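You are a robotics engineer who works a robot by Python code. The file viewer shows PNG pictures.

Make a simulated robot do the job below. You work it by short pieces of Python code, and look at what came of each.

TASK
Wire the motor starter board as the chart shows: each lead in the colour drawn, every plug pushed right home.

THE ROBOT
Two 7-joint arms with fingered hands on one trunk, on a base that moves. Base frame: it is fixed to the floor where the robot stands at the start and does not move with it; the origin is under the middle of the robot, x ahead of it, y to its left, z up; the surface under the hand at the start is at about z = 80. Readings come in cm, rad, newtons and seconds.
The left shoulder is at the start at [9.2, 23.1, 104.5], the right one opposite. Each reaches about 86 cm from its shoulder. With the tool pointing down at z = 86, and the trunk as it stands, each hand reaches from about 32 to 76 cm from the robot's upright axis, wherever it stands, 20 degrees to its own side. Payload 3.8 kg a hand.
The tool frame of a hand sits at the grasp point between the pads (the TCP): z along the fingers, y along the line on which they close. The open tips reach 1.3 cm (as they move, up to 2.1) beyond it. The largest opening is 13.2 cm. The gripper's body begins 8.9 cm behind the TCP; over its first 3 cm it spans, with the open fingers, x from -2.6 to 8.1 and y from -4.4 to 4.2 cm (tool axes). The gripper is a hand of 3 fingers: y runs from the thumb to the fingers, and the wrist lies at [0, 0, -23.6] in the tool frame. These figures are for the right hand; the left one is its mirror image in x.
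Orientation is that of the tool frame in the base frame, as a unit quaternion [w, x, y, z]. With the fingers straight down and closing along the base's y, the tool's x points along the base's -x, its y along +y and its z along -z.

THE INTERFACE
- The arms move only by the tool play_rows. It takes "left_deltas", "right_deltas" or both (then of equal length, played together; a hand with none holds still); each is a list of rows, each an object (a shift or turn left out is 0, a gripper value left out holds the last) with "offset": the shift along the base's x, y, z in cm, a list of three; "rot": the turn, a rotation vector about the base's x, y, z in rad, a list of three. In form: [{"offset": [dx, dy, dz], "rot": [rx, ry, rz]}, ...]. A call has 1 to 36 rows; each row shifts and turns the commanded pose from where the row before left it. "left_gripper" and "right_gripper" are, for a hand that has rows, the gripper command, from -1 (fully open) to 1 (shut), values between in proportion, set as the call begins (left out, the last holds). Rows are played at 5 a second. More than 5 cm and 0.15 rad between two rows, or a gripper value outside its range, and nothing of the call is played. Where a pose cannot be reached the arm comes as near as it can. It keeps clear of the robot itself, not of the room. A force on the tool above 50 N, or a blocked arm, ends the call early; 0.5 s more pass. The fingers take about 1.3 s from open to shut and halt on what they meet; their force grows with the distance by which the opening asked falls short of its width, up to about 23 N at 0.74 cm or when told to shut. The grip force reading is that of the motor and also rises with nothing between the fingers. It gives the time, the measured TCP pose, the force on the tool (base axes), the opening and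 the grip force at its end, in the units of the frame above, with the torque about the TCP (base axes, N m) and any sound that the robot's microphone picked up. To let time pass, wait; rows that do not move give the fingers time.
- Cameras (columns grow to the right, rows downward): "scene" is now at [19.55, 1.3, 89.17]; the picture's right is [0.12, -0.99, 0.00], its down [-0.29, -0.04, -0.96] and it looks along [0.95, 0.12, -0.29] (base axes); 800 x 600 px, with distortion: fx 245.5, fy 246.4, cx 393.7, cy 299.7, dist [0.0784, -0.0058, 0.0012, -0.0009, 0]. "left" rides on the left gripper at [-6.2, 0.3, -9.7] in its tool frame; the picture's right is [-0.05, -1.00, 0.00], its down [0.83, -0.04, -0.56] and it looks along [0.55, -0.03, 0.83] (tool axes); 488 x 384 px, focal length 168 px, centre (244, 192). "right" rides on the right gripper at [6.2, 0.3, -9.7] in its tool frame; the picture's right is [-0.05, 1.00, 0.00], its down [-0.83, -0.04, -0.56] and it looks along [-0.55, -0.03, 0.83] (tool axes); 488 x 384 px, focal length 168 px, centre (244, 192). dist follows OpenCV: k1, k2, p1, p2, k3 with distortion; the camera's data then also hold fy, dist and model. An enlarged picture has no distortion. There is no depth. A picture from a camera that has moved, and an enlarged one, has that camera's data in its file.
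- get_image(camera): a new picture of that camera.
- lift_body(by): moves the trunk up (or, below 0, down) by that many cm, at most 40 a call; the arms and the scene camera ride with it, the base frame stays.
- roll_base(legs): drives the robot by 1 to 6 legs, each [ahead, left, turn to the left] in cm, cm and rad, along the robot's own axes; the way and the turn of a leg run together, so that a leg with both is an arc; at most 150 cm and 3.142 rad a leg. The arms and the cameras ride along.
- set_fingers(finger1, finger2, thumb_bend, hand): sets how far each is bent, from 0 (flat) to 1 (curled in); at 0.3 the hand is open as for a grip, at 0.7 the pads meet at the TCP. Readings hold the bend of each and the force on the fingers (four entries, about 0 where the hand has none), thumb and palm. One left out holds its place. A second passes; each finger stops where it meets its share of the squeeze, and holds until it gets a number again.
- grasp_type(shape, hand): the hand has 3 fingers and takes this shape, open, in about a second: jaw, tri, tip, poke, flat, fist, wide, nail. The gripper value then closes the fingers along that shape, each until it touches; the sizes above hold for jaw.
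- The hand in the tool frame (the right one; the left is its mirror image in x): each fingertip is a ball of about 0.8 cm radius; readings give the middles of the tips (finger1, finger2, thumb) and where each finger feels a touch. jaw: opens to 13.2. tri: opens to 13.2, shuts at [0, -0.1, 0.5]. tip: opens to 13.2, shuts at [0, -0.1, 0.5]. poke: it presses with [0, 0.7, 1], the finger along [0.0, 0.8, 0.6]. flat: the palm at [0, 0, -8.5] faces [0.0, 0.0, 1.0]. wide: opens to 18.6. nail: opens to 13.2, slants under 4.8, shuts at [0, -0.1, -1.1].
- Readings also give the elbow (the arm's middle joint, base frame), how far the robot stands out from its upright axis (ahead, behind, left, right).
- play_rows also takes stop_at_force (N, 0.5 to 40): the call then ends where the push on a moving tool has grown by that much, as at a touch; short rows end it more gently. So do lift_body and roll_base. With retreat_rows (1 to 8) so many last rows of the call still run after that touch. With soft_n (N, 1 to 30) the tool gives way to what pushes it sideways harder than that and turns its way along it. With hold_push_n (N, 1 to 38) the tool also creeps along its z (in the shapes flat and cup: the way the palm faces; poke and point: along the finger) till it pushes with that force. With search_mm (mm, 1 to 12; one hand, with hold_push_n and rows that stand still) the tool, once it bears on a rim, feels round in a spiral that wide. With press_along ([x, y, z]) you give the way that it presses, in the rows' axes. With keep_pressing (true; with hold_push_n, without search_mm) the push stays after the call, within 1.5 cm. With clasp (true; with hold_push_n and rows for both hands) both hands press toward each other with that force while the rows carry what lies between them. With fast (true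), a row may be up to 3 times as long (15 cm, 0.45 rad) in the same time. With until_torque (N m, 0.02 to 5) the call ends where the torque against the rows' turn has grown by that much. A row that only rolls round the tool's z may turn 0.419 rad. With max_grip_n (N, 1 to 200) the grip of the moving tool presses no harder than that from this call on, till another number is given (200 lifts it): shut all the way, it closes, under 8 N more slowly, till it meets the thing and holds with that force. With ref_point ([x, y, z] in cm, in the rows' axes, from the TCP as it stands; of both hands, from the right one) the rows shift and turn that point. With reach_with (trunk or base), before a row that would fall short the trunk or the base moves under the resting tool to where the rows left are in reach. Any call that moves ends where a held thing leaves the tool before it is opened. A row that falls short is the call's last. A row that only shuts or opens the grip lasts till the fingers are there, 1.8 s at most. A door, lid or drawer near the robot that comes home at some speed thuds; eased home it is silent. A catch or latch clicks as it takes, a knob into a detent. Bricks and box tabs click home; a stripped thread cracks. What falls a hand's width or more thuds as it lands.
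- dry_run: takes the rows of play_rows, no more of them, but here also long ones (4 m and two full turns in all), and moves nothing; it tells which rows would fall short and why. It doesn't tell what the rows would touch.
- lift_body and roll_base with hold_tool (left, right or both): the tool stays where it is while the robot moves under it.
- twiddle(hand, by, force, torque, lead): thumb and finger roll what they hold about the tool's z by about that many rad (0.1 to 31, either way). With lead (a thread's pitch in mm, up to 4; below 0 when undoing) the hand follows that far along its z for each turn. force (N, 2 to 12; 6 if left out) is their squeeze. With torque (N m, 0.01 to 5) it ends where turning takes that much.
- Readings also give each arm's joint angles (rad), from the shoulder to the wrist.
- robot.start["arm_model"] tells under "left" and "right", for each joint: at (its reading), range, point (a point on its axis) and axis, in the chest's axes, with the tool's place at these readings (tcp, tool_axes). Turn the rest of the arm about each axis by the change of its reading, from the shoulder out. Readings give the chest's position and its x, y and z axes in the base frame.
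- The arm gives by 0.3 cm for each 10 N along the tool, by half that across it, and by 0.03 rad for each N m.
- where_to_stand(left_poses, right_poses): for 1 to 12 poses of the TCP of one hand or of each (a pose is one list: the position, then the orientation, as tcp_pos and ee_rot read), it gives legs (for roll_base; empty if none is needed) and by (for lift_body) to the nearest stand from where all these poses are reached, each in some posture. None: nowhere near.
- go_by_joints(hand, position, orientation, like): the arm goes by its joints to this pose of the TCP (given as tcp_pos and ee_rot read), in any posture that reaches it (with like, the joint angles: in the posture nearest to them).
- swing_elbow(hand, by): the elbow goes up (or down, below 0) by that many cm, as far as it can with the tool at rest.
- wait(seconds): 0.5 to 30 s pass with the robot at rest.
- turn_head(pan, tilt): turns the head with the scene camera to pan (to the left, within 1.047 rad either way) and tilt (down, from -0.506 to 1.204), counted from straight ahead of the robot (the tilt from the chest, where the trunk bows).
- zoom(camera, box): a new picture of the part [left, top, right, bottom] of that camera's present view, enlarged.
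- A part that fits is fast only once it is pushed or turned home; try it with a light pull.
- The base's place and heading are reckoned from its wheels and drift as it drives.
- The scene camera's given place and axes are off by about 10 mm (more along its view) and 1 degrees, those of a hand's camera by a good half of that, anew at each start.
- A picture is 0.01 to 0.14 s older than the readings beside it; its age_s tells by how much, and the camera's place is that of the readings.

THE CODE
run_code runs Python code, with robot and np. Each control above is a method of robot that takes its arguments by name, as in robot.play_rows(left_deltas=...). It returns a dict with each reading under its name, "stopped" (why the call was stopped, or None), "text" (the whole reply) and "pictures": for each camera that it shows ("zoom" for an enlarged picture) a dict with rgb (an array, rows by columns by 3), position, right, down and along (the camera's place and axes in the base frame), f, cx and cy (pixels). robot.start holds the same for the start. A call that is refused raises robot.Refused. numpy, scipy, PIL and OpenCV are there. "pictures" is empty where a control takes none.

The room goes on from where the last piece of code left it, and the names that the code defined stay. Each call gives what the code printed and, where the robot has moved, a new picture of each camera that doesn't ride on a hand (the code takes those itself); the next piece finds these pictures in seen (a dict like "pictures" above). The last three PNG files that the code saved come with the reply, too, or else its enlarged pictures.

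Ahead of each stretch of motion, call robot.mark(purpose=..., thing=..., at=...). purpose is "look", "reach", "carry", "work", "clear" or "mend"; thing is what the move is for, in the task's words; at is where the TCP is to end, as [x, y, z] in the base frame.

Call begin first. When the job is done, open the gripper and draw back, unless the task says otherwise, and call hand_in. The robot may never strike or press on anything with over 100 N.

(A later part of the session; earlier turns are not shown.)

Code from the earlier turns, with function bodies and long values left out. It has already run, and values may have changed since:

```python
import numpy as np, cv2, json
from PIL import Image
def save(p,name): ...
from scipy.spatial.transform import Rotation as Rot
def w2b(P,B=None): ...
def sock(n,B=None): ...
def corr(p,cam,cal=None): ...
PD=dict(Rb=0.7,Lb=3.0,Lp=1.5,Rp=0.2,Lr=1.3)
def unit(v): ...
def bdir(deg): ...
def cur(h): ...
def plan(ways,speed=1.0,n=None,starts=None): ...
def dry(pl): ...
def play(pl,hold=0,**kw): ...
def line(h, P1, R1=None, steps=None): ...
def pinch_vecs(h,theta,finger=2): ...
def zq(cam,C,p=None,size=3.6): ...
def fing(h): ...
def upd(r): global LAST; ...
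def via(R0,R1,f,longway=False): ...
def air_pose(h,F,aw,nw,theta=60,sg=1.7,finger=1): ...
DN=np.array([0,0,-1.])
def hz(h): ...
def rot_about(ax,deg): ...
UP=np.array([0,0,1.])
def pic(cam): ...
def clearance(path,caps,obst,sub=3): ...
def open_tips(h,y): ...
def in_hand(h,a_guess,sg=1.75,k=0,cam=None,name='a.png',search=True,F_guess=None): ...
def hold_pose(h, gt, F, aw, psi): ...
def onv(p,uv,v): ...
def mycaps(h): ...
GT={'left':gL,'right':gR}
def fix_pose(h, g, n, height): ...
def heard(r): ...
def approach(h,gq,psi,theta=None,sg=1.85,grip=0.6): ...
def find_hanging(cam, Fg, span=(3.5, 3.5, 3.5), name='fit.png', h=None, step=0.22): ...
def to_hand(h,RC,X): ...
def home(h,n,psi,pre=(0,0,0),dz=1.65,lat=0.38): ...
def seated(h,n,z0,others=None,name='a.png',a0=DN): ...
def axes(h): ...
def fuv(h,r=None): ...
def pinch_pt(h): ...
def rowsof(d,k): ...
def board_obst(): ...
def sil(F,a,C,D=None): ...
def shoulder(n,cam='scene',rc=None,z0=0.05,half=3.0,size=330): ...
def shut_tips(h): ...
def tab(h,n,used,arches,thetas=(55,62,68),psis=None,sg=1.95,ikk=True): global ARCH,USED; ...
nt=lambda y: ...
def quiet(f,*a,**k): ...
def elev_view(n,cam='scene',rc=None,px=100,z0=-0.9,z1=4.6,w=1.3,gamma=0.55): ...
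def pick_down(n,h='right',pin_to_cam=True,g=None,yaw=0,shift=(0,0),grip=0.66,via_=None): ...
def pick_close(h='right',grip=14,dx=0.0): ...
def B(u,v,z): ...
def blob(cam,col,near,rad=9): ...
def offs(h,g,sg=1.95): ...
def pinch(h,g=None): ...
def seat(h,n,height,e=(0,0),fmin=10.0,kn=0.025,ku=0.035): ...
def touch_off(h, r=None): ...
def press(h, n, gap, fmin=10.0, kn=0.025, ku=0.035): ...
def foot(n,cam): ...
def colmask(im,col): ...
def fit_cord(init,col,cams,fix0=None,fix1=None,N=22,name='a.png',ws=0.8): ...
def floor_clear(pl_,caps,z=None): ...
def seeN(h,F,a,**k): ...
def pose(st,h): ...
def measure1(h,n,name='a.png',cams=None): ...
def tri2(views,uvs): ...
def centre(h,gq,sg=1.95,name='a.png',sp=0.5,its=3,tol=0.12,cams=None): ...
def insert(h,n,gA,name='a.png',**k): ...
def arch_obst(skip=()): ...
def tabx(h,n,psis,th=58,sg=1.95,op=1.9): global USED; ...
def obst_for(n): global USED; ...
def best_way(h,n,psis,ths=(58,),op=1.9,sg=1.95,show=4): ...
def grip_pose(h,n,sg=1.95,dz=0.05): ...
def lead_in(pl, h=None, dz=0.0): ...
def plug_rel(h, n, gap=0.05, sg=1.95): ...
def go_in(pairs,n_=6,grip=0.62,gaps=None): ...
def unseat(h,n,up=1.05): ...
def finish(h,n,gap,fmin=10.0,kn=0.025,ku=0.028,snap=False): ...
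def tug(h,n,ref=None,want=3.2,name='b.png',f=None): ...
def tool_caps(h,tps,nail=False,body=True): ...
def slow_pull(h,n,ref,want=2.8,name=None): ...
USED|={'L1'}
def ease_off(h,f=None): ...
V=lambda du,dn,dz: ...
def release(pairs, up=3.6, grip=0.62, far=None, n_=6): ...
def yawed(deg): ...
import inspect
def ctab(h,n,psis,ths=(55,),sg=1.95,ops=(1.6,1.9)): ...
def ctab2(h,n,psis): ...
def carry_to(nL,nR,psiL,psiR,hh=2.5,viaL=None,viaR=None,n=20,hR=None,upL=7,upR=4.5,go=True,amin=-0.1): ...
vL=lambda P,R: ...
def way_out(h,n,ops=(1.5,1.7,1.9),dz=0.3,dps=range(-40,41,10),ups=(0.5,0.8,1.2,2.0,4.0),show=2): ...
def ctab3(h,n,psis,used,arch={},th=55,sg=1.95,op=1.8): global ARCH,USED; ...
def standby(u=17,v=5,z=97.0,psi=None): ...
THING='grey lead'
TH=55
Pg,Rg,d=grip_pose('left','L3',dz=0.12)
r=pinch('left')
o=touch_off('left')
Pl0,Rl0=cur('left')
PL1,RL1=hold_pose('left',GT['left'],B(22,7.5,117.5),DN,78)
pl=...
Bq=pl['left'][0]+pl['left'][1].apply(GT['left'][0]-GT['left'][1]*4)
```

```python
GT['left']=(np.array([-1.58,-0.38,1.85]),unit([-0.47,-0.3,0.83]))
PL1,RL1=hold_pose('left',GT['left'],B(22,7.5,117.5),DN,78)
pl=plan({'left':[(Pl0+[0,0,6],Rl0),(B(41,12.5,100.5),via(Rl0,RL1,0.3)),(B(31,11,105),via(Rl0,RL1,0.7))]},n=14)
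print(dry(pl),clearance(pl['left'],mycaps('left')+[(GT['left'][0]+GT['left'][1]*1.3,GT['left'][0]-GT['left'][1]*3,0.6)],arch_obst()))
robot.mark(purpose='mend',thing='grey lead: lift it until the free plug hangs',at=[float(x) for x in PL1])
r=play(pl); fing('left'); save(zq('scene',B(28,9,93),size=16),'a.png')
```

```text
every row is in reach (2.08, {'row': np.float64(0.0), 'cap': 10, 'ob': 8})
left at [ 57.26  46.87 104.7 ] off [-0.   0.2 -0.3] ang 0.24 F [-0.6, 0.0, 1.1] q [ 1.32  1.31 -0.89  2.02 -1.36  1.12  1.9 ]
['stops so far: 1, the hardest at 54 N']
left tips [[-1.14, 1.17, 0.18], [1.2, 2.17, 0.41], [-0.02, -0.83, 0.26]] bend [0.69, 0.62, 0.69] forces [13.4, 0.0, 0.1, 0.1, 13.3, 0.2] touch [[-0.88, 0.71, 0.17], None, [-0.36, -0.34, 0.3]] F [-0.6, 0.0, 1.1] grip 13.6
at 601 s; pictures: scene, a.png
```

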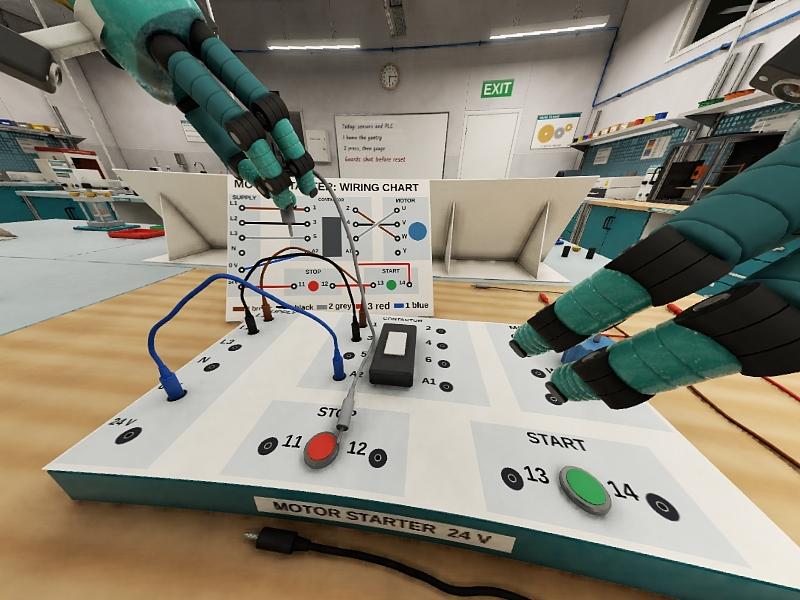

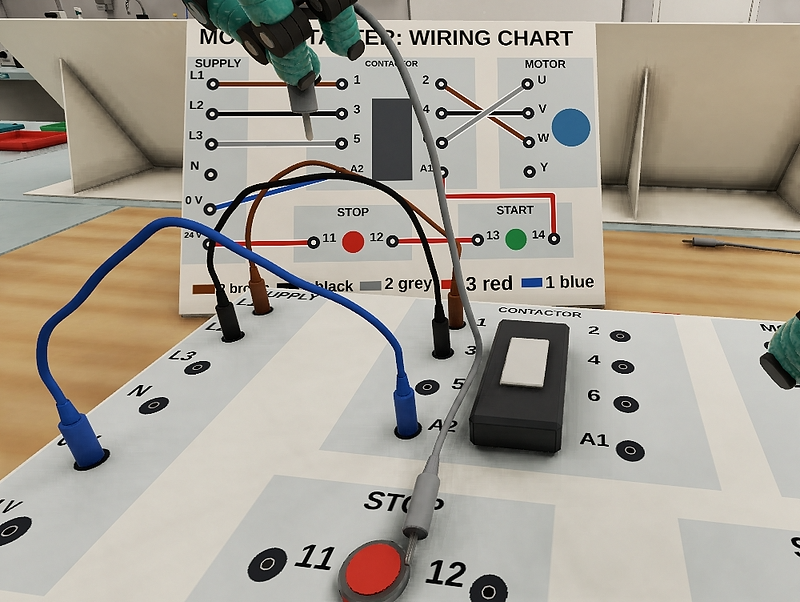

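```python
PL1,RL1=hold_pose('left',GT['left'],B(22,7.5,117.5),DN,78)
pl=plan({'left':[(B(28.5,7,112),RL1),(B(26,6.5,118),RL1),(PL1,RL1)]},n=14); print(dry(pl))
r=play(pl); r=upd(robot.wait(seconds=2)); fing('left')
gq=find_hanging('scene',B(18,5.5,94.5),span=(5,4,6))
```

```text
every row is in reach
left at [ 52.61  38.16 119.94] off [-0.02 -0.12  0.05] ang 0.34 F [0.4, -0.7, -0.3] q [ 1.73  1.08 -0.86  1.82 -1.15  1.4   2.02]
['stops so far: 1, the hardest at 54 N']
left tips [[-1.14, 1.17, 0.18], [1.13, 2.11, 0.47], [-0.02, -0.83, 0.26]] bend [0.69, 0.62, 0.69] forces [13.3, 0.0, 0.1, 0.0, 13.4, 0.0] touch [[-0.82, 0.74, 0.16], None, [-0.31, -0.33, 0.29]] F [0.06, -0.07, -0.34] grip 13.1
scene finds F [47.05 40.16 95.08] board [22.6  2.2 10.6] a [-0.173 -0.029 -0.984] [42] 0.75 score 44 False
at 607 s; pictures: scene, fit.png
```

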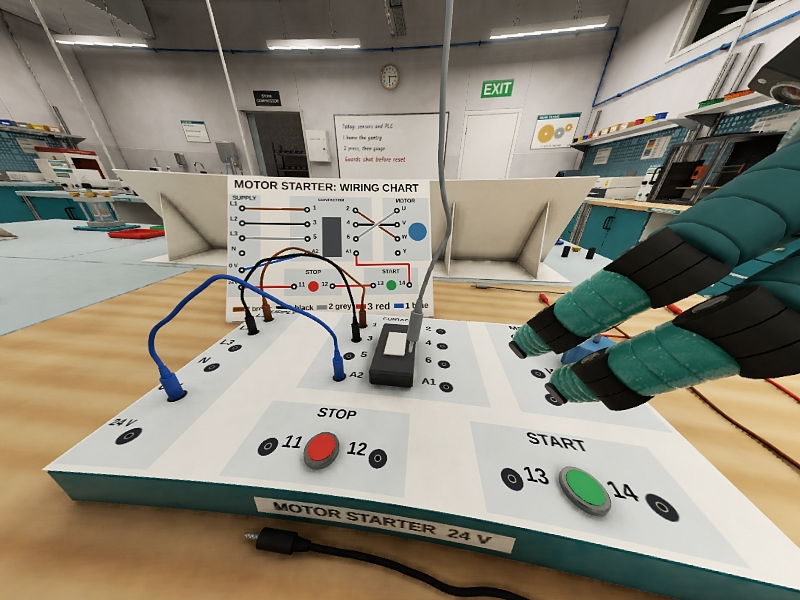

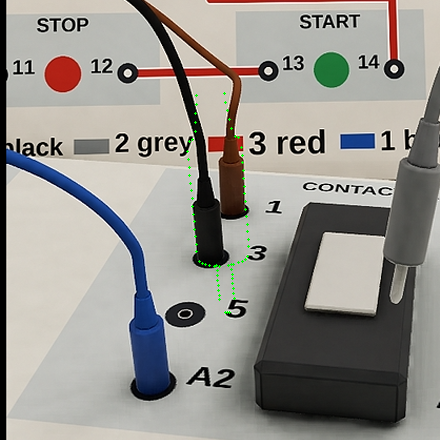

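```python
p=pic('right'); save(p,'a.png')
Fq=onv(corr(pic('scene'),'scene'),(413,339),5.0); print(w2b(Fq))
save(zq('right',Fq+[0,0,1.4],p,size=7),'b.png')
```

```text
[-17.35724945 -19.00667245 -75.43074596]
at 611 s; pictures: a.png, b.png
```

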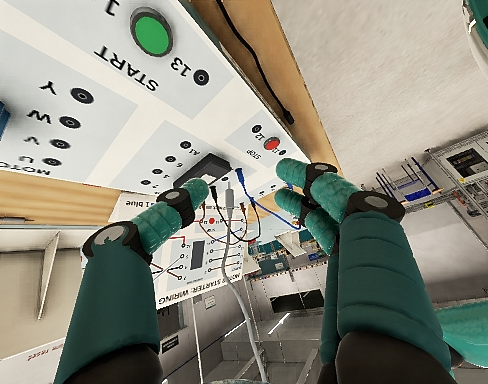

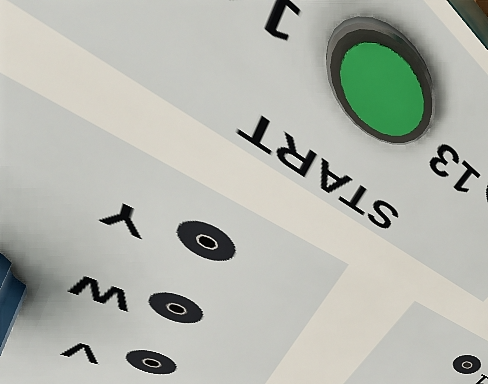

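```python
ps,pr_=corr(pic('scene'),'scene'),corr(pic('right'),'right')
Cq=tri2([ps,pr_],[(414,327),(229,198)]); print(w2b(Cq))
a0=unit(tri2([ps,pr_],[(412.5,348),(229,182)])-tri2([ps,pr_],[(417,306),(229,214)])); print(a0)
a0=unit(a0*[1,1,0]*0.5+DN)
gA=seeN('right',Cq+a0*1.4,a0,sp=0.5,name='a.png'); gA=seeN('right',gA['F'],gA['a'],sp=0.2,name='a.png'); print(w2b(gA['F']))
```

```text
[18.5060395   6.70933661  9.26226408]
[-0.24032749  0.09316301 -0.96621082]
right ['right', 'scene', 'left'] F [50.29 35.35 92.68] a [-0.143  0.158 -0.977] [72, 73, 39] 0.38 score 67 vs own view -0.11
  own lateral shift [ 0.    0.   -0.01] 0.22
right ['right', 'scene', 'left'] F [50.29 35.31 92.68] a [-0.144  0.158 -0.977] [73, 73, 39] 0.43 score 65 vs own view -0.08
  own lateral shift [-0.    0.   -0.01] 0.24
[18.5063003   6.34285571  8.17452085]
at 620 s; pictures: a.png
```

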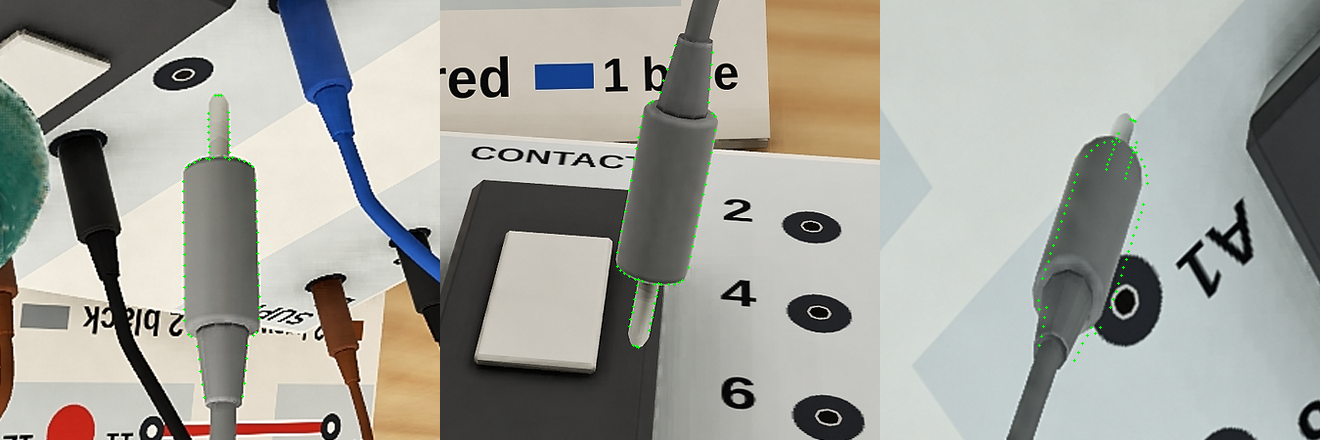

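```python
def centre(h,gq,sg=1.95,name='a.png',sp=0.4,its=4,tol=0.08,cams=None,wown=0.6):
    prev=None
    for it in range(its):
        g=seeN(h,gq['F'],gq['a'],sp=sp if it==0 else 0.18,name=name,cams=cams or (h,'scene'))
        if g['med']>0.72 or g['n'][0]<40: print('poor fit'); return g,False
        P,R=cur(h); a,n,u,c=pinch_vecs(h,TH,1); dv=unit(g['F']-np.array(g['V'][0]['position']))
        Fe=g['F']-dv*((g['F']-g['F1'])@dv)*wown
        d=R.T@(Fe-g['a']*sg-P)-c; e=np.array([d@a,d@n,d@u]); ang=np.degrees(np.arccos(np.clip(g['a']@(R@a),-1,1)))
        y=np.array([0,1.,0]); y=y-a*(a@y); ew=e[1]-e[2]*(y@n)/(y@u)
        print('off (a,n,u)',e.round(2),'across',round(ew,2),'angle',round(ang,1)); g['e']=ew
        if abs(e[0])<0.18 and abs(ew)<tol and abs(e[2])<0.25 and ang<6: return g,True
        if it==its-1 or (prev is not None and np.linalg.norm(g['F']-prev)>0.5): print('plug moved or not centred'); return g,False
        Pg,Rg=air_pose(h,Fe,g['a'],R@n,theta=TH,sg=sg); prev=g['F']
        if ang<3: Rg=R; Pg=P+R@d*(0.85 if np.linalg.norm(d)<0.3 else 1)
        quiet(play,line(h,Pg,Rg,[0.5,1.0] if ang<8 else [0.2,0.5,0.8,1.0]),hold=2); gq=g
    return g,False
TH=54
r=approach('right',gA,-88,sg=2.0)
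g,ok=centre('right',gA,sg=2.0); print(ok)
if ok:
    r=pinch('right'); print('off',touch_off('right')); gh=in_hand('right',g['a'],sg=2.0,name='b.png'); GT['right']=gh['t']
```

```text
((0.75, {'row': np.float64(6.3), 'cap': 5, 'ob': 0}), (12.77, {'row': np.float64(8.0), 'cap': 19, 'ob': 5}), (6.37, {'row': np.float64(8.0), 'cap': 10, 'ob': 44}))
right at [50.99 34.94 94.99] off [-0.06 -0.09 -0.17] ang 0.3 F [0.29, -0.01, 0.38] q [ 1.4   0.98 -1.26  1.93  1.78 -0.78 -1.34]
['stops so far: 1, the hardest at 54 N']
right ['right', 'scene'] F [50.2  35.31 92.75] a [-0.151  0.153 -0.977] [71, 40] 0.52 score 71 vs own view 0.03
  own lateral shift [-0.   -0.01  0.01] 0.44
off (a,n,u) [-0.07 -0.18  0.21] across -0.06 angle 0.4
True
right tips [[1.17, 1.14, 0.26], [-1.22, 2.07, 0.48], [-0.04, -0.8, 0.41]] bend [0.69, 0.62, 0.7] forces [14.6, 0.0, 0.0, 0.0, 14.6, 0.0] touch [[0.88, 0.75, 0.34], None, [0.23, -0.29, 0.39]] F [0.19, 0.05, -0.27] grip 15.0
off -0.11867252854589422
right in hand: F [50.37 35.14 92.92] a [-0.04   0.108 -0.993] tool [ 1.53 -0.29  1.75] [ 0.491 -0.344  0.801] [59] 0.32 s -1.77 off [-0.06 -0.09 -0.  ] a.u -0.08 theta 53
at 626 s; pictures: scene, a.png, b.png
```

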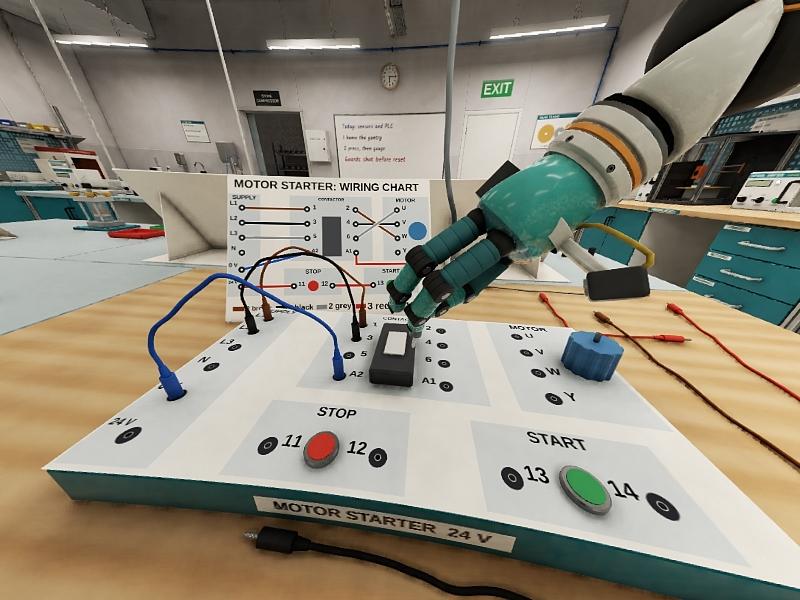

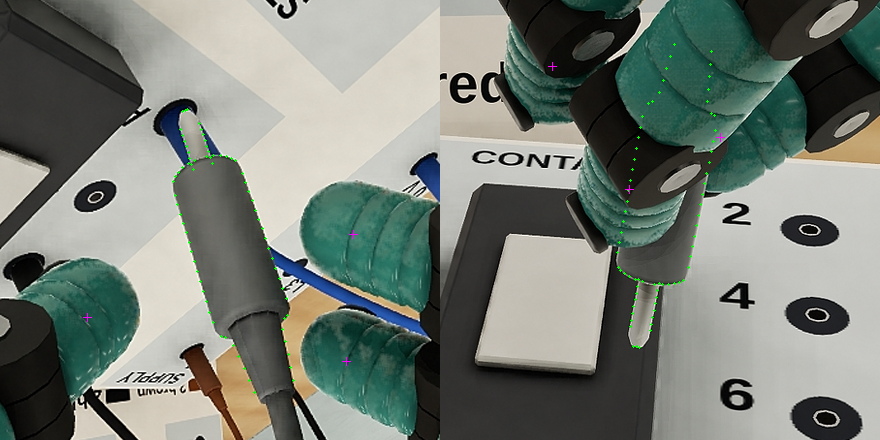

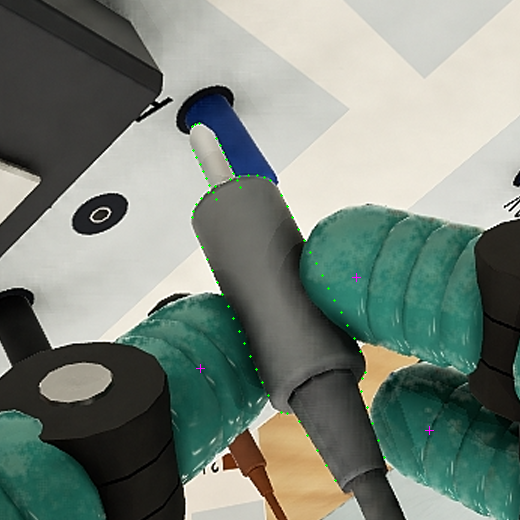

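```python
P,R=cur('left'); gl=in_hand('left',R@GT['left'][1],sg=1.9,name='b.png',search=False,F_guess=P+R@GT['left'][0])
if gl['med']<0.5: GT['left']=gl['t']
ctab2('right','5',range(-108,-92,3))
vL=lambda P,R:[(B(36,11,112),via(cur('left')[1],R,0.7))]
r=carry_to('L3','5',52,-100,viaL=vL,upL=11,upR=5)
gA=measure1('right','5')
```

```text
left in hand: F [ 52.1   38.5  117.65] a [-0.025  0.036 -0.999] tool [-1.63 -0.42  1.81] [-0.504 -0.295  0.812] [66] 0.2 s -2.0 off [0.01 0.06 0.03] a.u -0.04 theta 54
-108 ik 0.0 0.81 -0.32 c11 @(27.5,17.0) cord  0.05 c11
-105 ik 0.0 0.83 -0.18 c11 @(27.5,17.0) cord  0.20 c11
-102 ik 0.0 0.85 -0.03 c11 @(27.5,17.0) cord  0.34 c11
 -99 ik 0.0 0.88  0.12 c11 @(27.5,17.0) cord  0.50 c11
 -96 ik 0.0 0.90  0.28 c11 @(27.5,17.0) cord  0.61 c1
 -93 ik 0.0 0.91  0.44 c11 @(27.5,17.0) cord  0.55 c1
(10.1, 20) [25. 25. 24. 23. 23. 22. 22. 21. 21. 20. 20. 19. 19. 18. 18. 18. 18. 17.
 17. 17. 16.] every row is in reach {'left': ((1.89, {'row': np.float64(20.0), 'cap': 10, 'ob': 35}), (2.0, {'row': np.float64(20.0), 'cap': 10, 'ob': 8})), 'right': ((0.31, {'row': np.float64(20.0), 'cap': 11, 'ob': 36}), (0.55, {'row': np.float64(20.0), 'cap': 11, 'ob': 15}))}
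left at [62.27 59.2  89.45] off [0.   0.18 0.03] ang 0.15 F [-0.01, 0.13, -0.02] q [ 0.94  1.46 -1.02  1.91 -1.46  0.7   1.74]
right at [59.05 42.99 89.36] off [-0.15  0.06  0.11] ang 0.39 F [-0.07, -0.33, -0.07] q [ 1.45  0.52 -1.28  1.32  1.85 -0.97 -1.78]
['stops so far: 1, the hardest at 54 N']
left tips [[-1.14, 1.17, 0.18], [1.13, 2.11, 0.47], [-0.02, -0.83, 0.26]] bend [0.69, 0.62, 0.69] forces [13.2, 0.0, 0.0, 0.0, 13.3, 0.0] touch [[-0.89, 0.76, 0.18], None, [-0.34, -0.3, 0.26]] F [-0.01, 0.13, -0.02] grip 13.4
right tips [[1.21, 1.35, 0.32], [-1.22, 2.07, 0.48], [-0.01, -0.56, 0.29]] bend [0.68, 0.62, 0.71] forces [14.4, 0.1, 0.0, 0.0, 14.2, 0.1] touch [[0.94, 0.92, 0.27], None, [0.31, -0.05, 0.28]] F [-0.07, -0.33, -0.07] grip 14.0
-0.0021204124594468143 0.04006981353111301
right 5 tip-hole [-0.06  0.38  1.33] tilt 4.8 [0.041 0.073] ['scene', 'right', 'left'] [(27, 0.009), (27, 0.002), (31, 0.016)] True tool [ 1.43 -0.17  1.77] [ 0.427 -0.346  0.836]
at 637 s; pictures: scene, b.png, a.png
```

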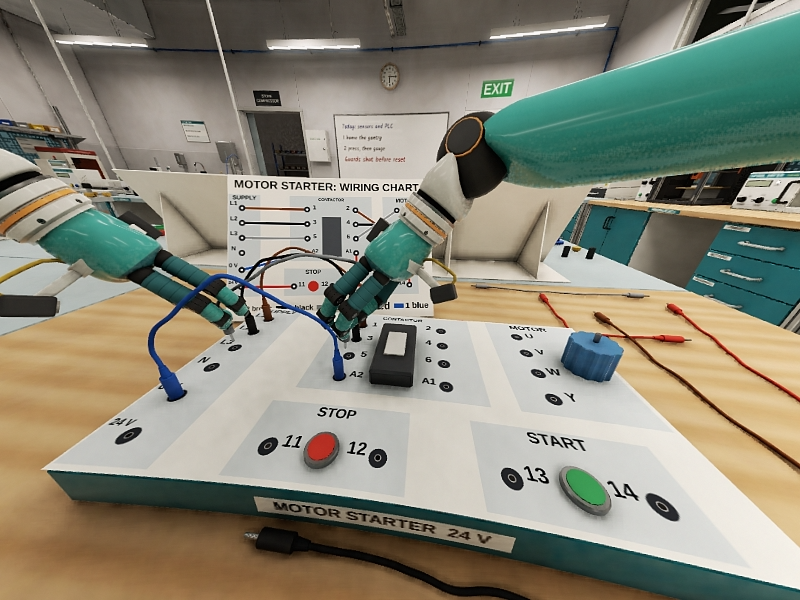

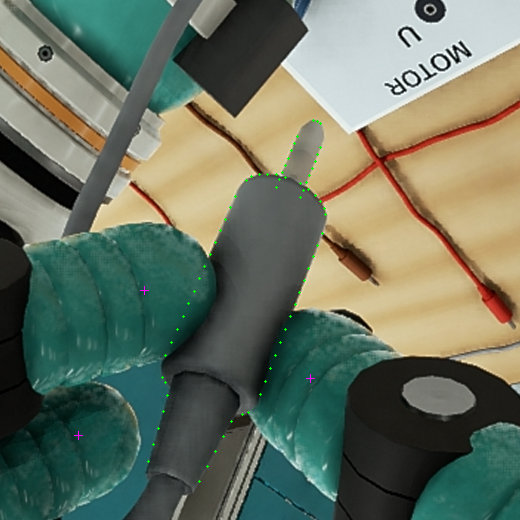

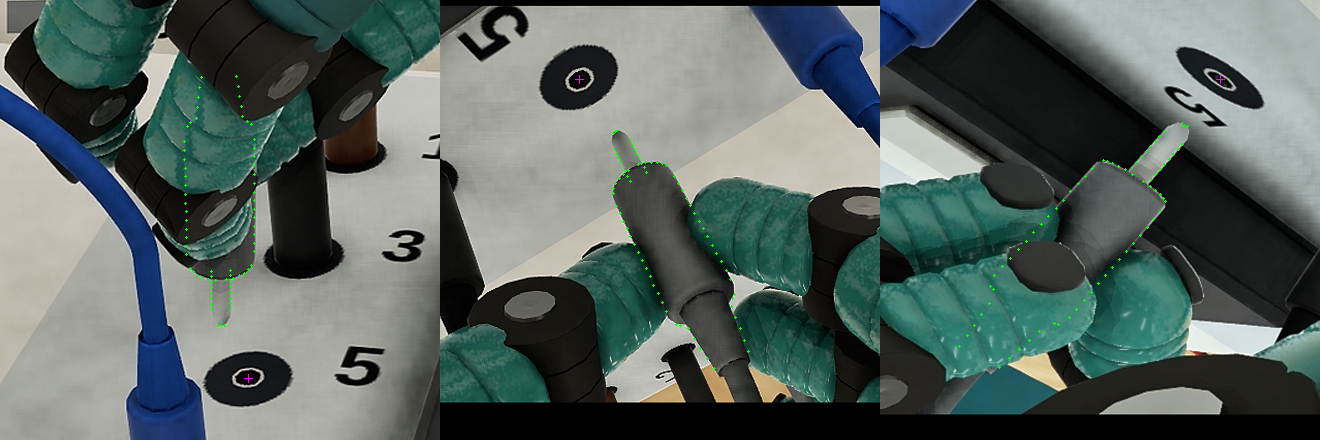

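```python
ctab2('right','5',range(-102,-86,3))
def square(M,ns,height=0.3,yaw=0):
    pl={}
    for h,n in ns.items():
        P1,R1=fix_pose(h,M[h],n,height)
        if yaw:
            tip_t=M[h]['t'][0]+M[h]['t'][1]*PD['Lp']; T=P1+R1@tip_t; R1=rot_about(UP,yaw)@R1; P1=T-R1@tip_t
        pl.update(line(h,P1,R1,[0.25,0.6,0.88,1.0]))
    return play(pl,hold=1)
def insert(h,n,gA,name='a.png',yaw=0,**k):
    quiet(square,{h:gA},{h:n},yaw=yaw); g2=measure1(h,n,name)
    if g2['ok'] and np.linalg.norm(g2['err'][:2])<0.35 and g2['tilt']<4.5 and -0.05<g2['err'][2]<0.8:
        return seat(h,n,g2['err'][2],g2['err'][:2]*0.8,**k),g2
    print('not aligned'); return None,g2
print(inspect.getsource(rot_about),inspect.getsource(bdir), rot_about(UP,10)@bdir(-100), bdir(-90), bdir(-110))
save(zq('scene',B(36,13,92),size=12),'b.png')
```

```text
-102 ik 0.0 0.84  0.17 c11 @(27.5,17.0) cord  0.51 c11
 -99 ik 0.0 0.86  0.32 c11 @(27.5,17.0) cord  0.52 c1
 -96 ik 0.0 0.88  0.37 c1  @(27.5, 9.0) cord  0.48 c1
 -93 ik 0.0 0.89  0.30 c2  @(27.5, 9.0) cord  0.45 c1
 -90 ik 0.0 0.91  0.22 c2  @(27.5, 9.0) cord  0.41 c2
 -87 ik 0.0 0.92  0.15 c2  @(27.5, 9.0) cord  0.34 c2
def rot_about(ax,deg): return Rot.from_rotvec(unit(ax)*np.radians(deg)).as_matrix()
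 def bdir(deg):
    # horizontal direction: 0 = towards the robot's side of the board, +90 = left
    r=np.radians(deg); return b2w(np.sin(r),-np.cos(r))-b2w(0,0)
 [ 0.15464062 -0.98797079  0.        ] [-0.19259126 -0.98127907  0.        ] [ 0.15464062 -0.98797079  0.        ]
at 640 s; pictures: b.png
```

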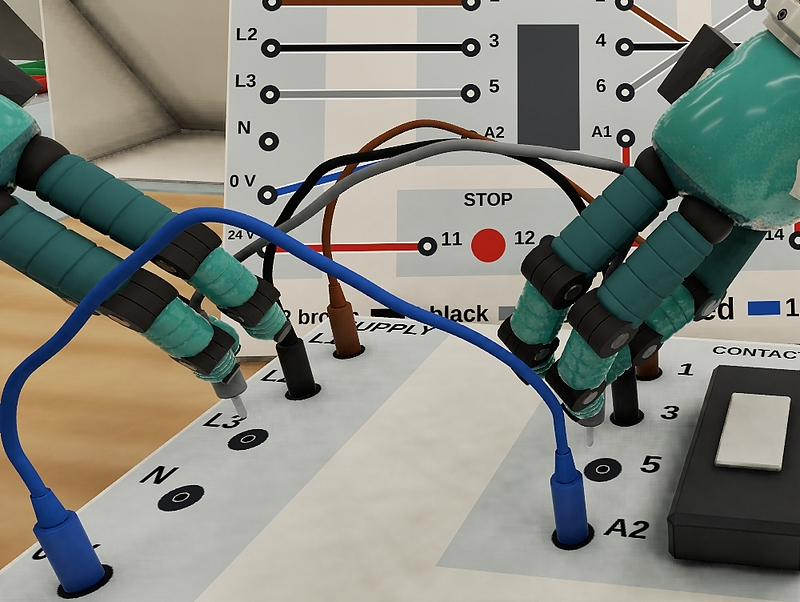

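```python
ok,g2=insert('right','5',gA,yaw=-3,ku=0.018,kn=0.02,fmin=8.4); print(ok); fing('right')
Image.fromarray(np.hstack([elev_view('5',c) for c in ('scene','right','left')])).save('b.png')
```

```text
right 5 tip-hole [0.01 0.07 0.35] tilt 1.6 [0.013 0.025] ['scene', 'right', 'left'] [(26, 0.011), (26, 0.005), (31, 0.012)] True tool [ 1.4  -0.12  1.78] [ 0.404 -0.339  0.85 ]
right 5 entry pinch moved [0.1  0.14] gap~ 0.59 F [0.4 0.2 3.5] None [] [14.8, 14.6] off -0.18
right 5 push pinch moved [0.09 0.09] gap~ -0.16 F [ 0.9 -0.6  8.4] None ['heard: snap'] [15.0, 14.5] off 0.02
right 5 more pinch moved [0.08 0.03] gap~ -0.09 F [-0.8 -0.8 12.5] None [] [15.1, 16.0] off 0.02
True
right tips [[1.23, 1.67, 0.4], [-1.22, 2.07, 0.48], [-0.04, -0.32, 0.17]] bend [0.65, 0.62, 0.74] forces [15.1, 0.0, 0.0, 0.1, 16.0, 0.1] touch [[0.96, 1.32, 0.34], None, [0.38, 0.22, 0.22]] F [0.82, 0.77, 12.48] grip 15.9
at 656 s; pictures: scene, a.png, b.png
```

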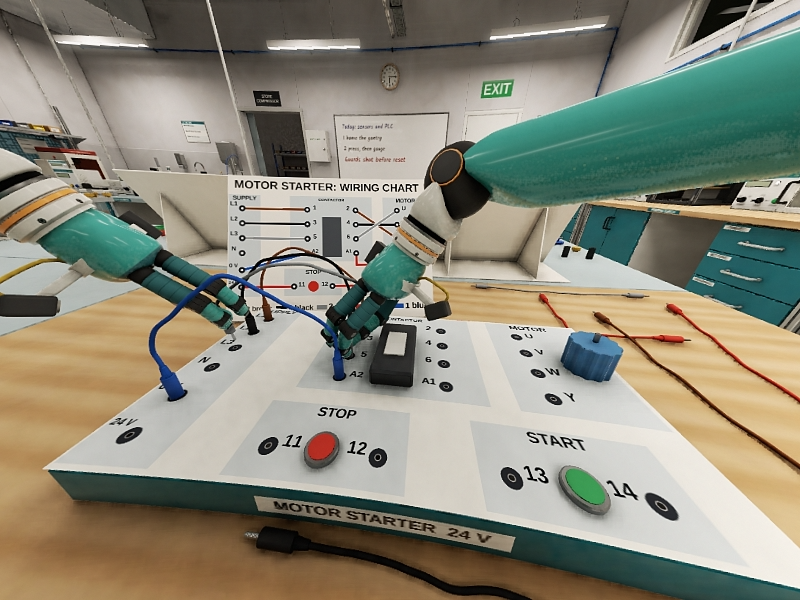

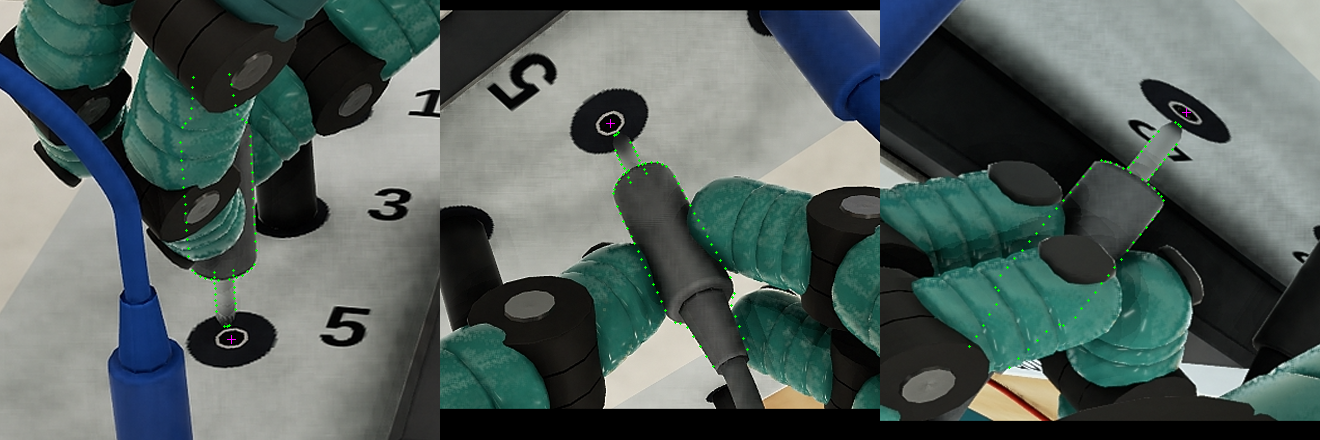

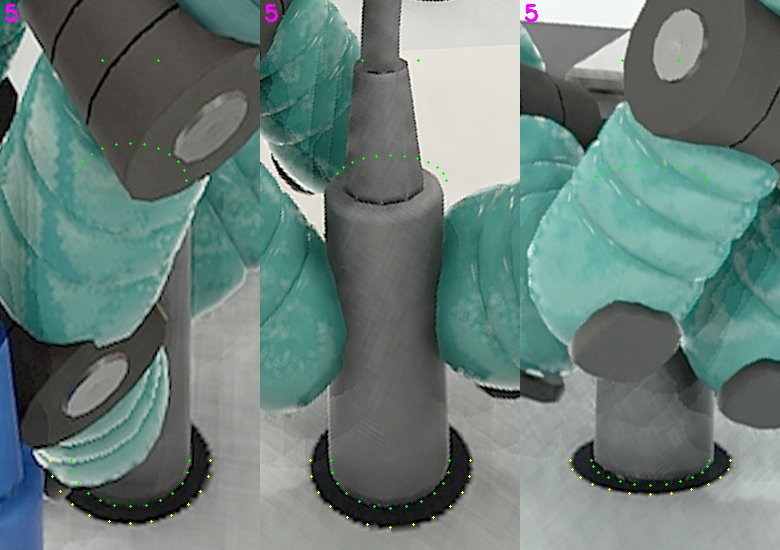

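```python
def let_go(h,n,gap=0.035):
    # ease the push, then open the two pinching fingers evenly from where they stand
    uw,nw=axes(h); f=fuv(h); df=max(f[2]-3.0,0); b=LAST[h+'_bend']
    r=upd(robot.play_rows(**{h+'_deltas':rowsof(nw*(-0.012*df)+[0,0,df/17.5],2)})); print('eased',fuv(h).round(1)); b=r[h+'_bend']; T=np.array(r[h+'_fingertips'])
    f1=min(0.70-(T[0,1]-0.85)/17,b[0])-gap; th=min(0.70+(T[2,1]+0.85)/17,b[2])-gap
    r=upd(robot.set_fingers(finger1=float(f1),finger2=float(min(0.62,f1)),thumb_bend=float(th),hand=h)); pic(h); fing(h); USED.add(n)
def way_out(h,n,ops=(None,),dz=0.0,dps=range(-40,41,10),ups=(0.3,0.5,0.8,1.2,2.0,4.0),show=2,flat=0.0):
    O,AO=obst_for(n); own=[(sock(n)+[0,0,0.6],sock(n)+[0,0,2.2],0.59),(sock(n),sock(n)+[0,0,4],0.3)]
    P,R=cur(h); P=P+[0,0,dz]; z=-R[:,2]; z=unit(z*[1,1,0]); psi0=np.degrees(np.arctan2(z@bdir(90),z@bdir(0))); res={}
    for op in ops:
        cp=mycaps(h) if op is None else tool_caps(h,open_tips(h,op)); out=[]
        for dp in dps:
            for up in ups:
                d=unit(bdir(psi0+dp)+UP*up); path=(np.array([P+d*0.5,P+d*2,P+d*5]),Rot.from_matrix([R]*3))
                c=(clearance(path,cp,O,3)[0],clearance(path,cp,AO,3)[0],clearance(path,cp,own,3)[0]); out.append((min(c[0],c[1]+0.3,c[2]+0.1,0.5)+0.02*sum(c)-flat*up,dp,up,c,d))
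        out.sort(key=lambda z:-z[0]); res[op]=out[0][4]
        for o_ in out[:show]: print(h,n,'op',op,'psi',round(psi0+o_[1]),o_[2:4])
    return res
robot.mark(purpose='clear',thing=THING,at=[float(x) for x in cur('right')[0]+bdir(-100)*9+[0,0,6]])
let_go('right','5'); wo=way_out('right','5',flat=0.05,show=4)
Image.fromarray(hz('right')).save('a.png')
```

```text
eased [-0.2  0.5  3.3]
right tips [[1.25, 2.33, 0.56], [-1.23, 2.29, 0.44], [-0.07, -0.51, 0.25]] bend [0.6, 0.61, 0.71] forces [0.0, 0.0, 0.0, 0.0, 1.9, 0.0] touch [None, None, [0.36, 0.21, 0.33]] F [1.29, -0.38, 2.53] grip 1.1
right 5 op None psi -131 (0.8, (-0.13, -0.02, -0.07))
right 5 op None psi -141 (0.8, (-0.09, 0.01, -0.25))
right 5 op None psi -141 (1.2, (-0.15, -0.05, -0.12))
right 5 op None psi -121 (0.8, (-0.17, -0.06, -0.26))
at 659 s; pictures: scene, a.png
```

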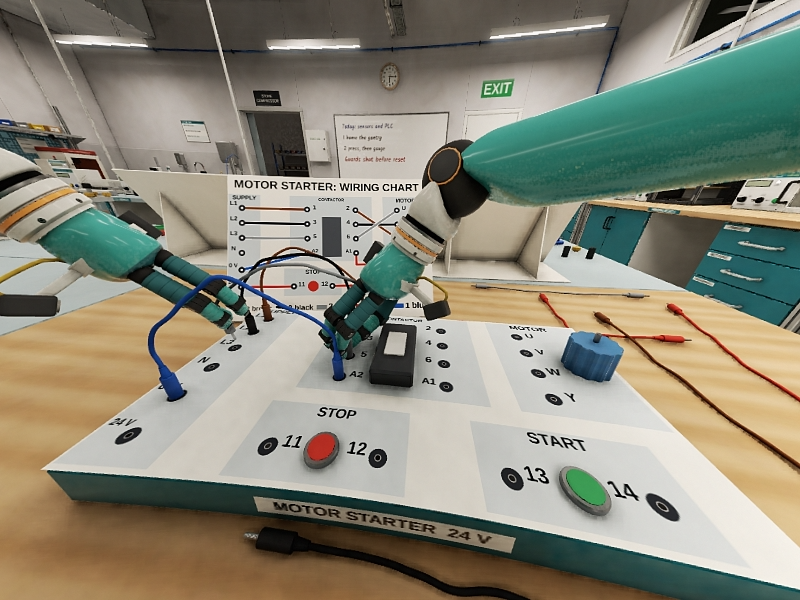

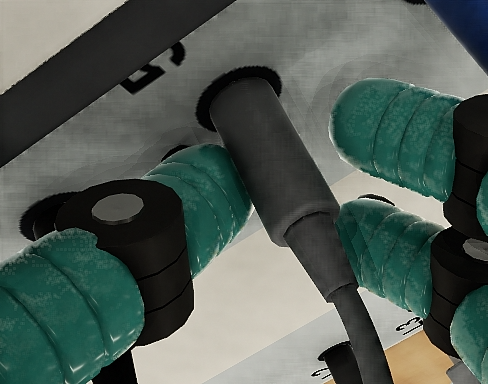

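```python
d1=unit(bdir(-128)+UP*0.8); d2=unit(bdir(-105)+UP*0.8)
r=upd(robot.play_rows(right_deltas=rowsof(d1*1.5,3)+rowsof(d2*3.0,3),stop_at_force=6)); pic('right'); print(r['stopped'],heard(r)); fing('right')
if not r['stopped']:
    r=upd(robot.play_rows(right_deltas=rowsof(unit(bdir(-95)+UP*0.35)*6.5,4),right_gripper=0.35,stop_at_force=4)); pic('right'); print(r['stopped'],heard(r)); fing('right')
save(pic('right'),'a.png'); save(zq('scene',B(28,13,92),size=13),'c.png')
Image.fromarray(np.hstack([elev_view(n,c) for n,c in (('5','scene'),('5','right'),('5','left'),('3','right'),('A2','right'))])).save('b.png')
```

```text
stopped in row 6 (right hand): the force on the tool changed by as much as was asked; the commanded pose now lies on the row's line, as far along as the tool got []
right tips [[1.13, 2.25, 0.55], [-1.27, 2.07, 0.49], [0.01, -1.01, 0.38]] bend [0.61, 0.62, 0.69] forces [0.1, 0.6, 0.1, 0.0, 0.1, 0.0] touch [None, [-0.59, 1.96, 0.96], None] F [0.0, 3.0, -0.1] grip 0.0
at 664 s; pictures: scene, a.png, c.png, b.png
```

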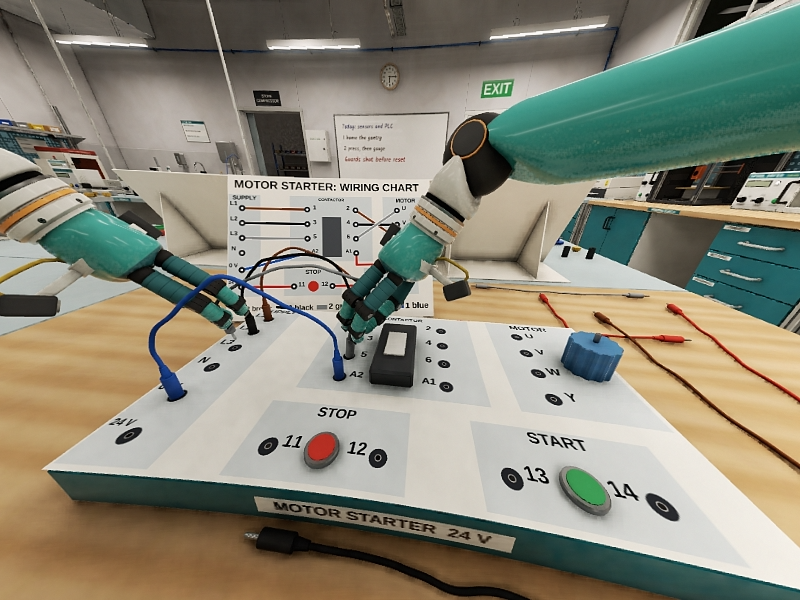

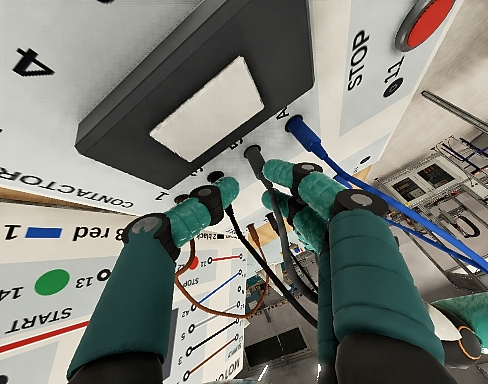

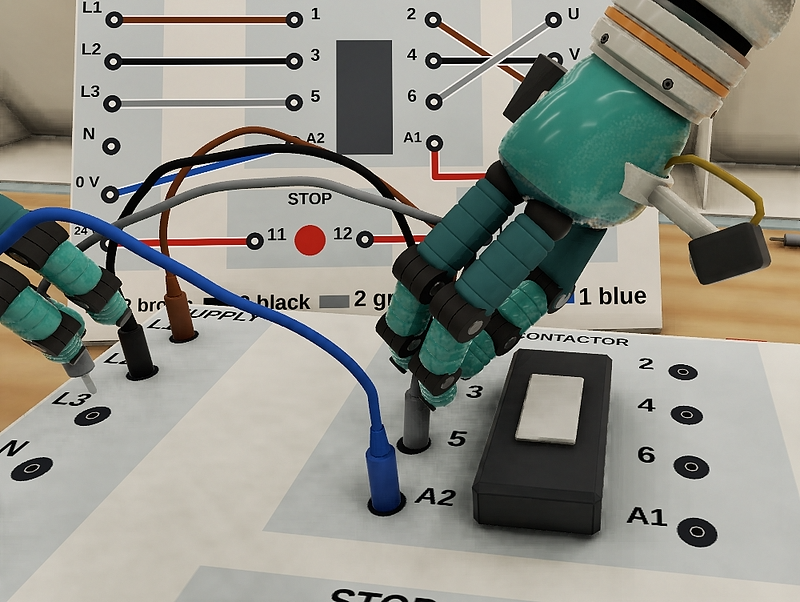

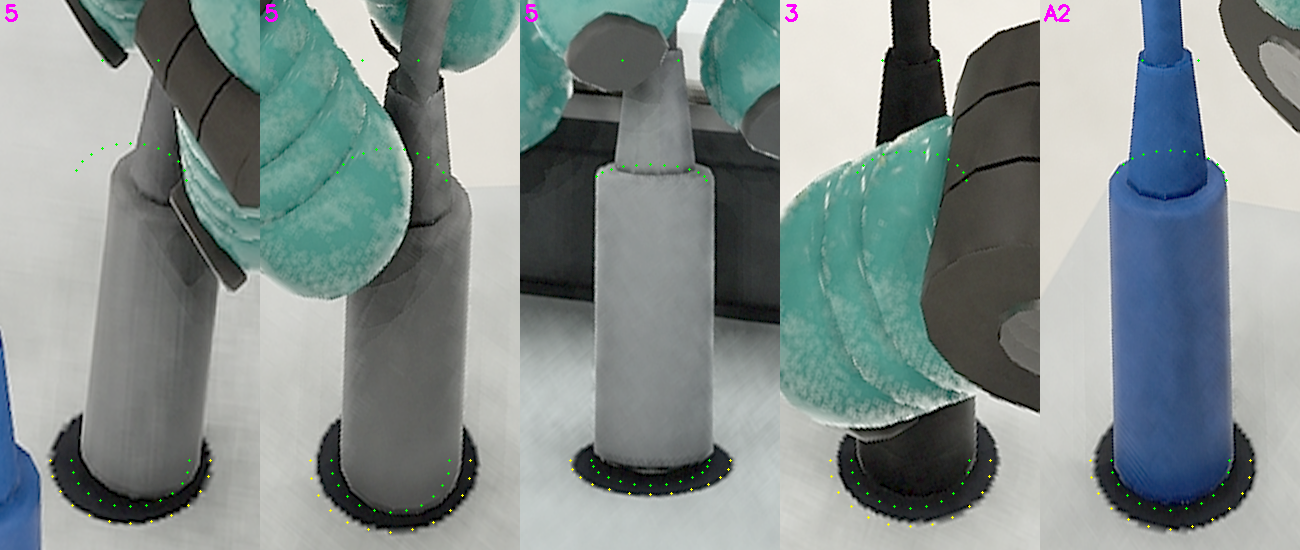

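```python
r=upd(robot.set_fingers(finger1=0.54,finger2=0.52,thumb_bend=0.62,hand='right')); pic('right'); fing('right')
save(pic('right'),'a.png'); Image.fromarray(hz('right')).save('c.png')
Image.fromarray(np.hstack([elev_view(n,c) for n,c in (('5','scene'),('5','right'),('5','left'),('3','right'),('A2','right'))])).save('b.png')
```

```text
right tips [[1.16, 3.38, 0.6], [-1.2, 3.83, 0.55], [0.03, -2.14, 0.32]] bend [0.54, 0.52, 0.62] forces [0.0, 0.0, 0.0, 0.0, 0.0, 0.1] touch None F [0.96, 1.31, -0.26] grip 0.0
at 675 s; pictures: scene, a.png, c.png, b.png
```

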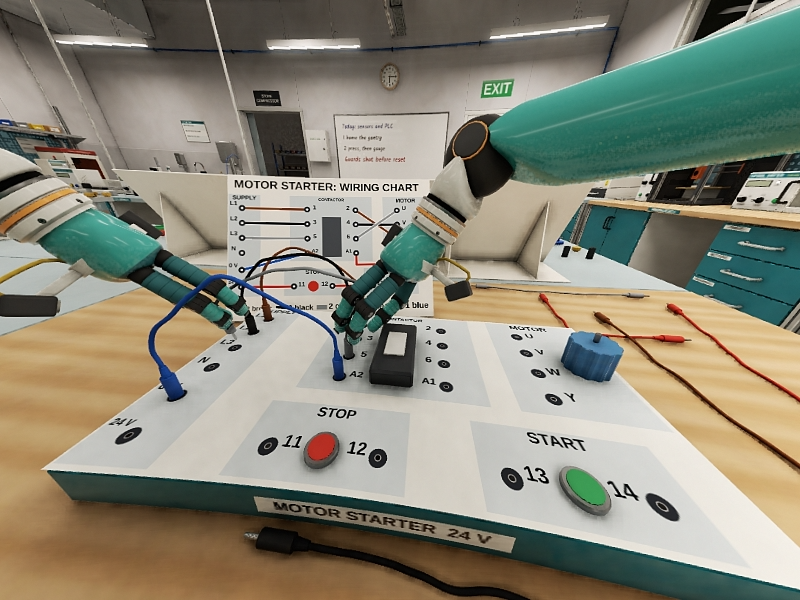

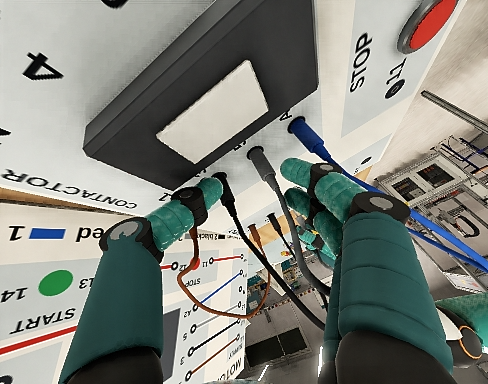

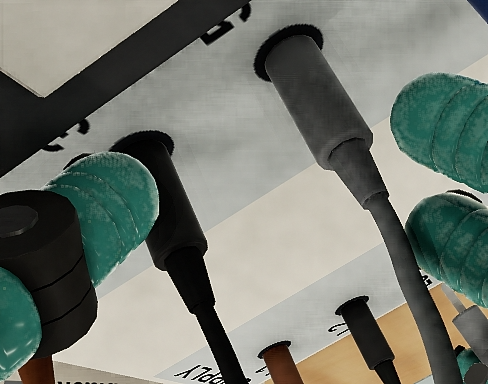

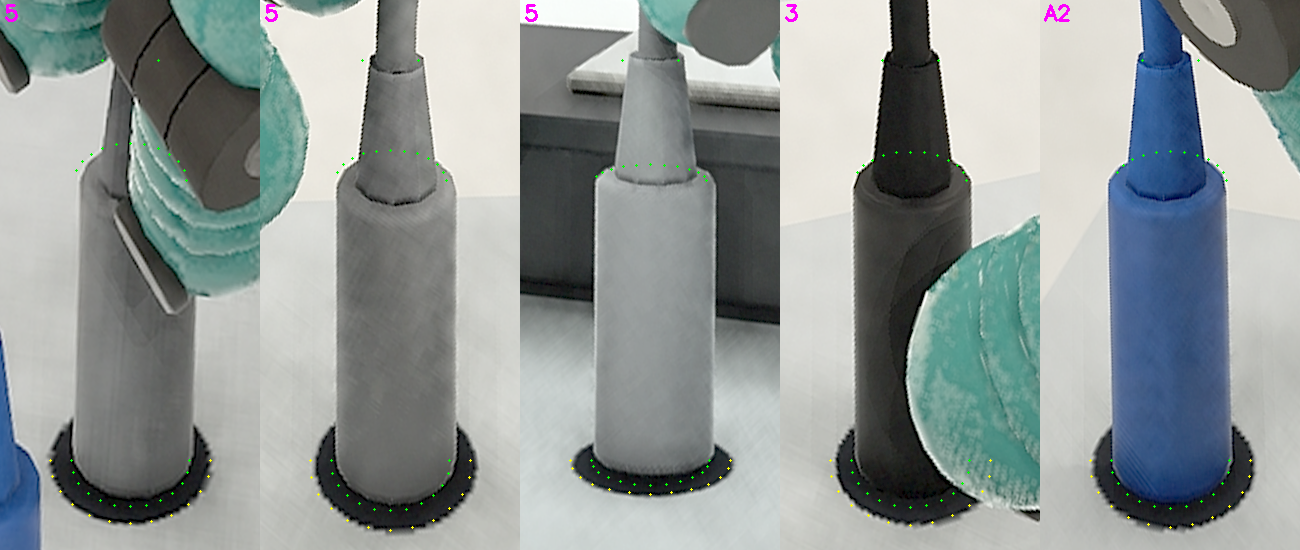

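```python
r=upd(robot.play_rows(right_deltas=rowsof(unit(bdir(-92)+UP*0.35)*7.0,4),stop_at_force=4)); pic('right'); print(r['stopped'],heard(r)); fing('right')
save(pic('right'),'a.png'); save(zq('scene',B(28,13,92),size=13),'c.png')
gL=measure1('left','L3',name='b.png')
```

```text
stopped in row 1 (right hand): the force on the tool changed by as much as was asked; the commanded pose now lies on the row's line, as far along as the tool got []
right tips [[1.16, 3.38, 0.6], [-1.19, 3.83, 0.64], [0.03, -2.14, 0.32]] bend [0.54, 0.52, 0.62] forces [0.1, 0.0, 0.0, 0.0, 0.8, 0.0] touch [None, None, [0.52, -2.9, 0.8]] F [-0.6, 1.1, 0.9] grip 0.2
left L3 tip-hole [ 0.21 -0.44  1.27] tilt 10.9 [ 0.072 -0.175] ['scene', 'left'] [(30, 0.005), (26, 0.006)] True tool [-1.39 -0.19  1.91] [-0.371 -0.198  0.907]
at 685 s; pictures: scene, a.png, c.png, b.png
```

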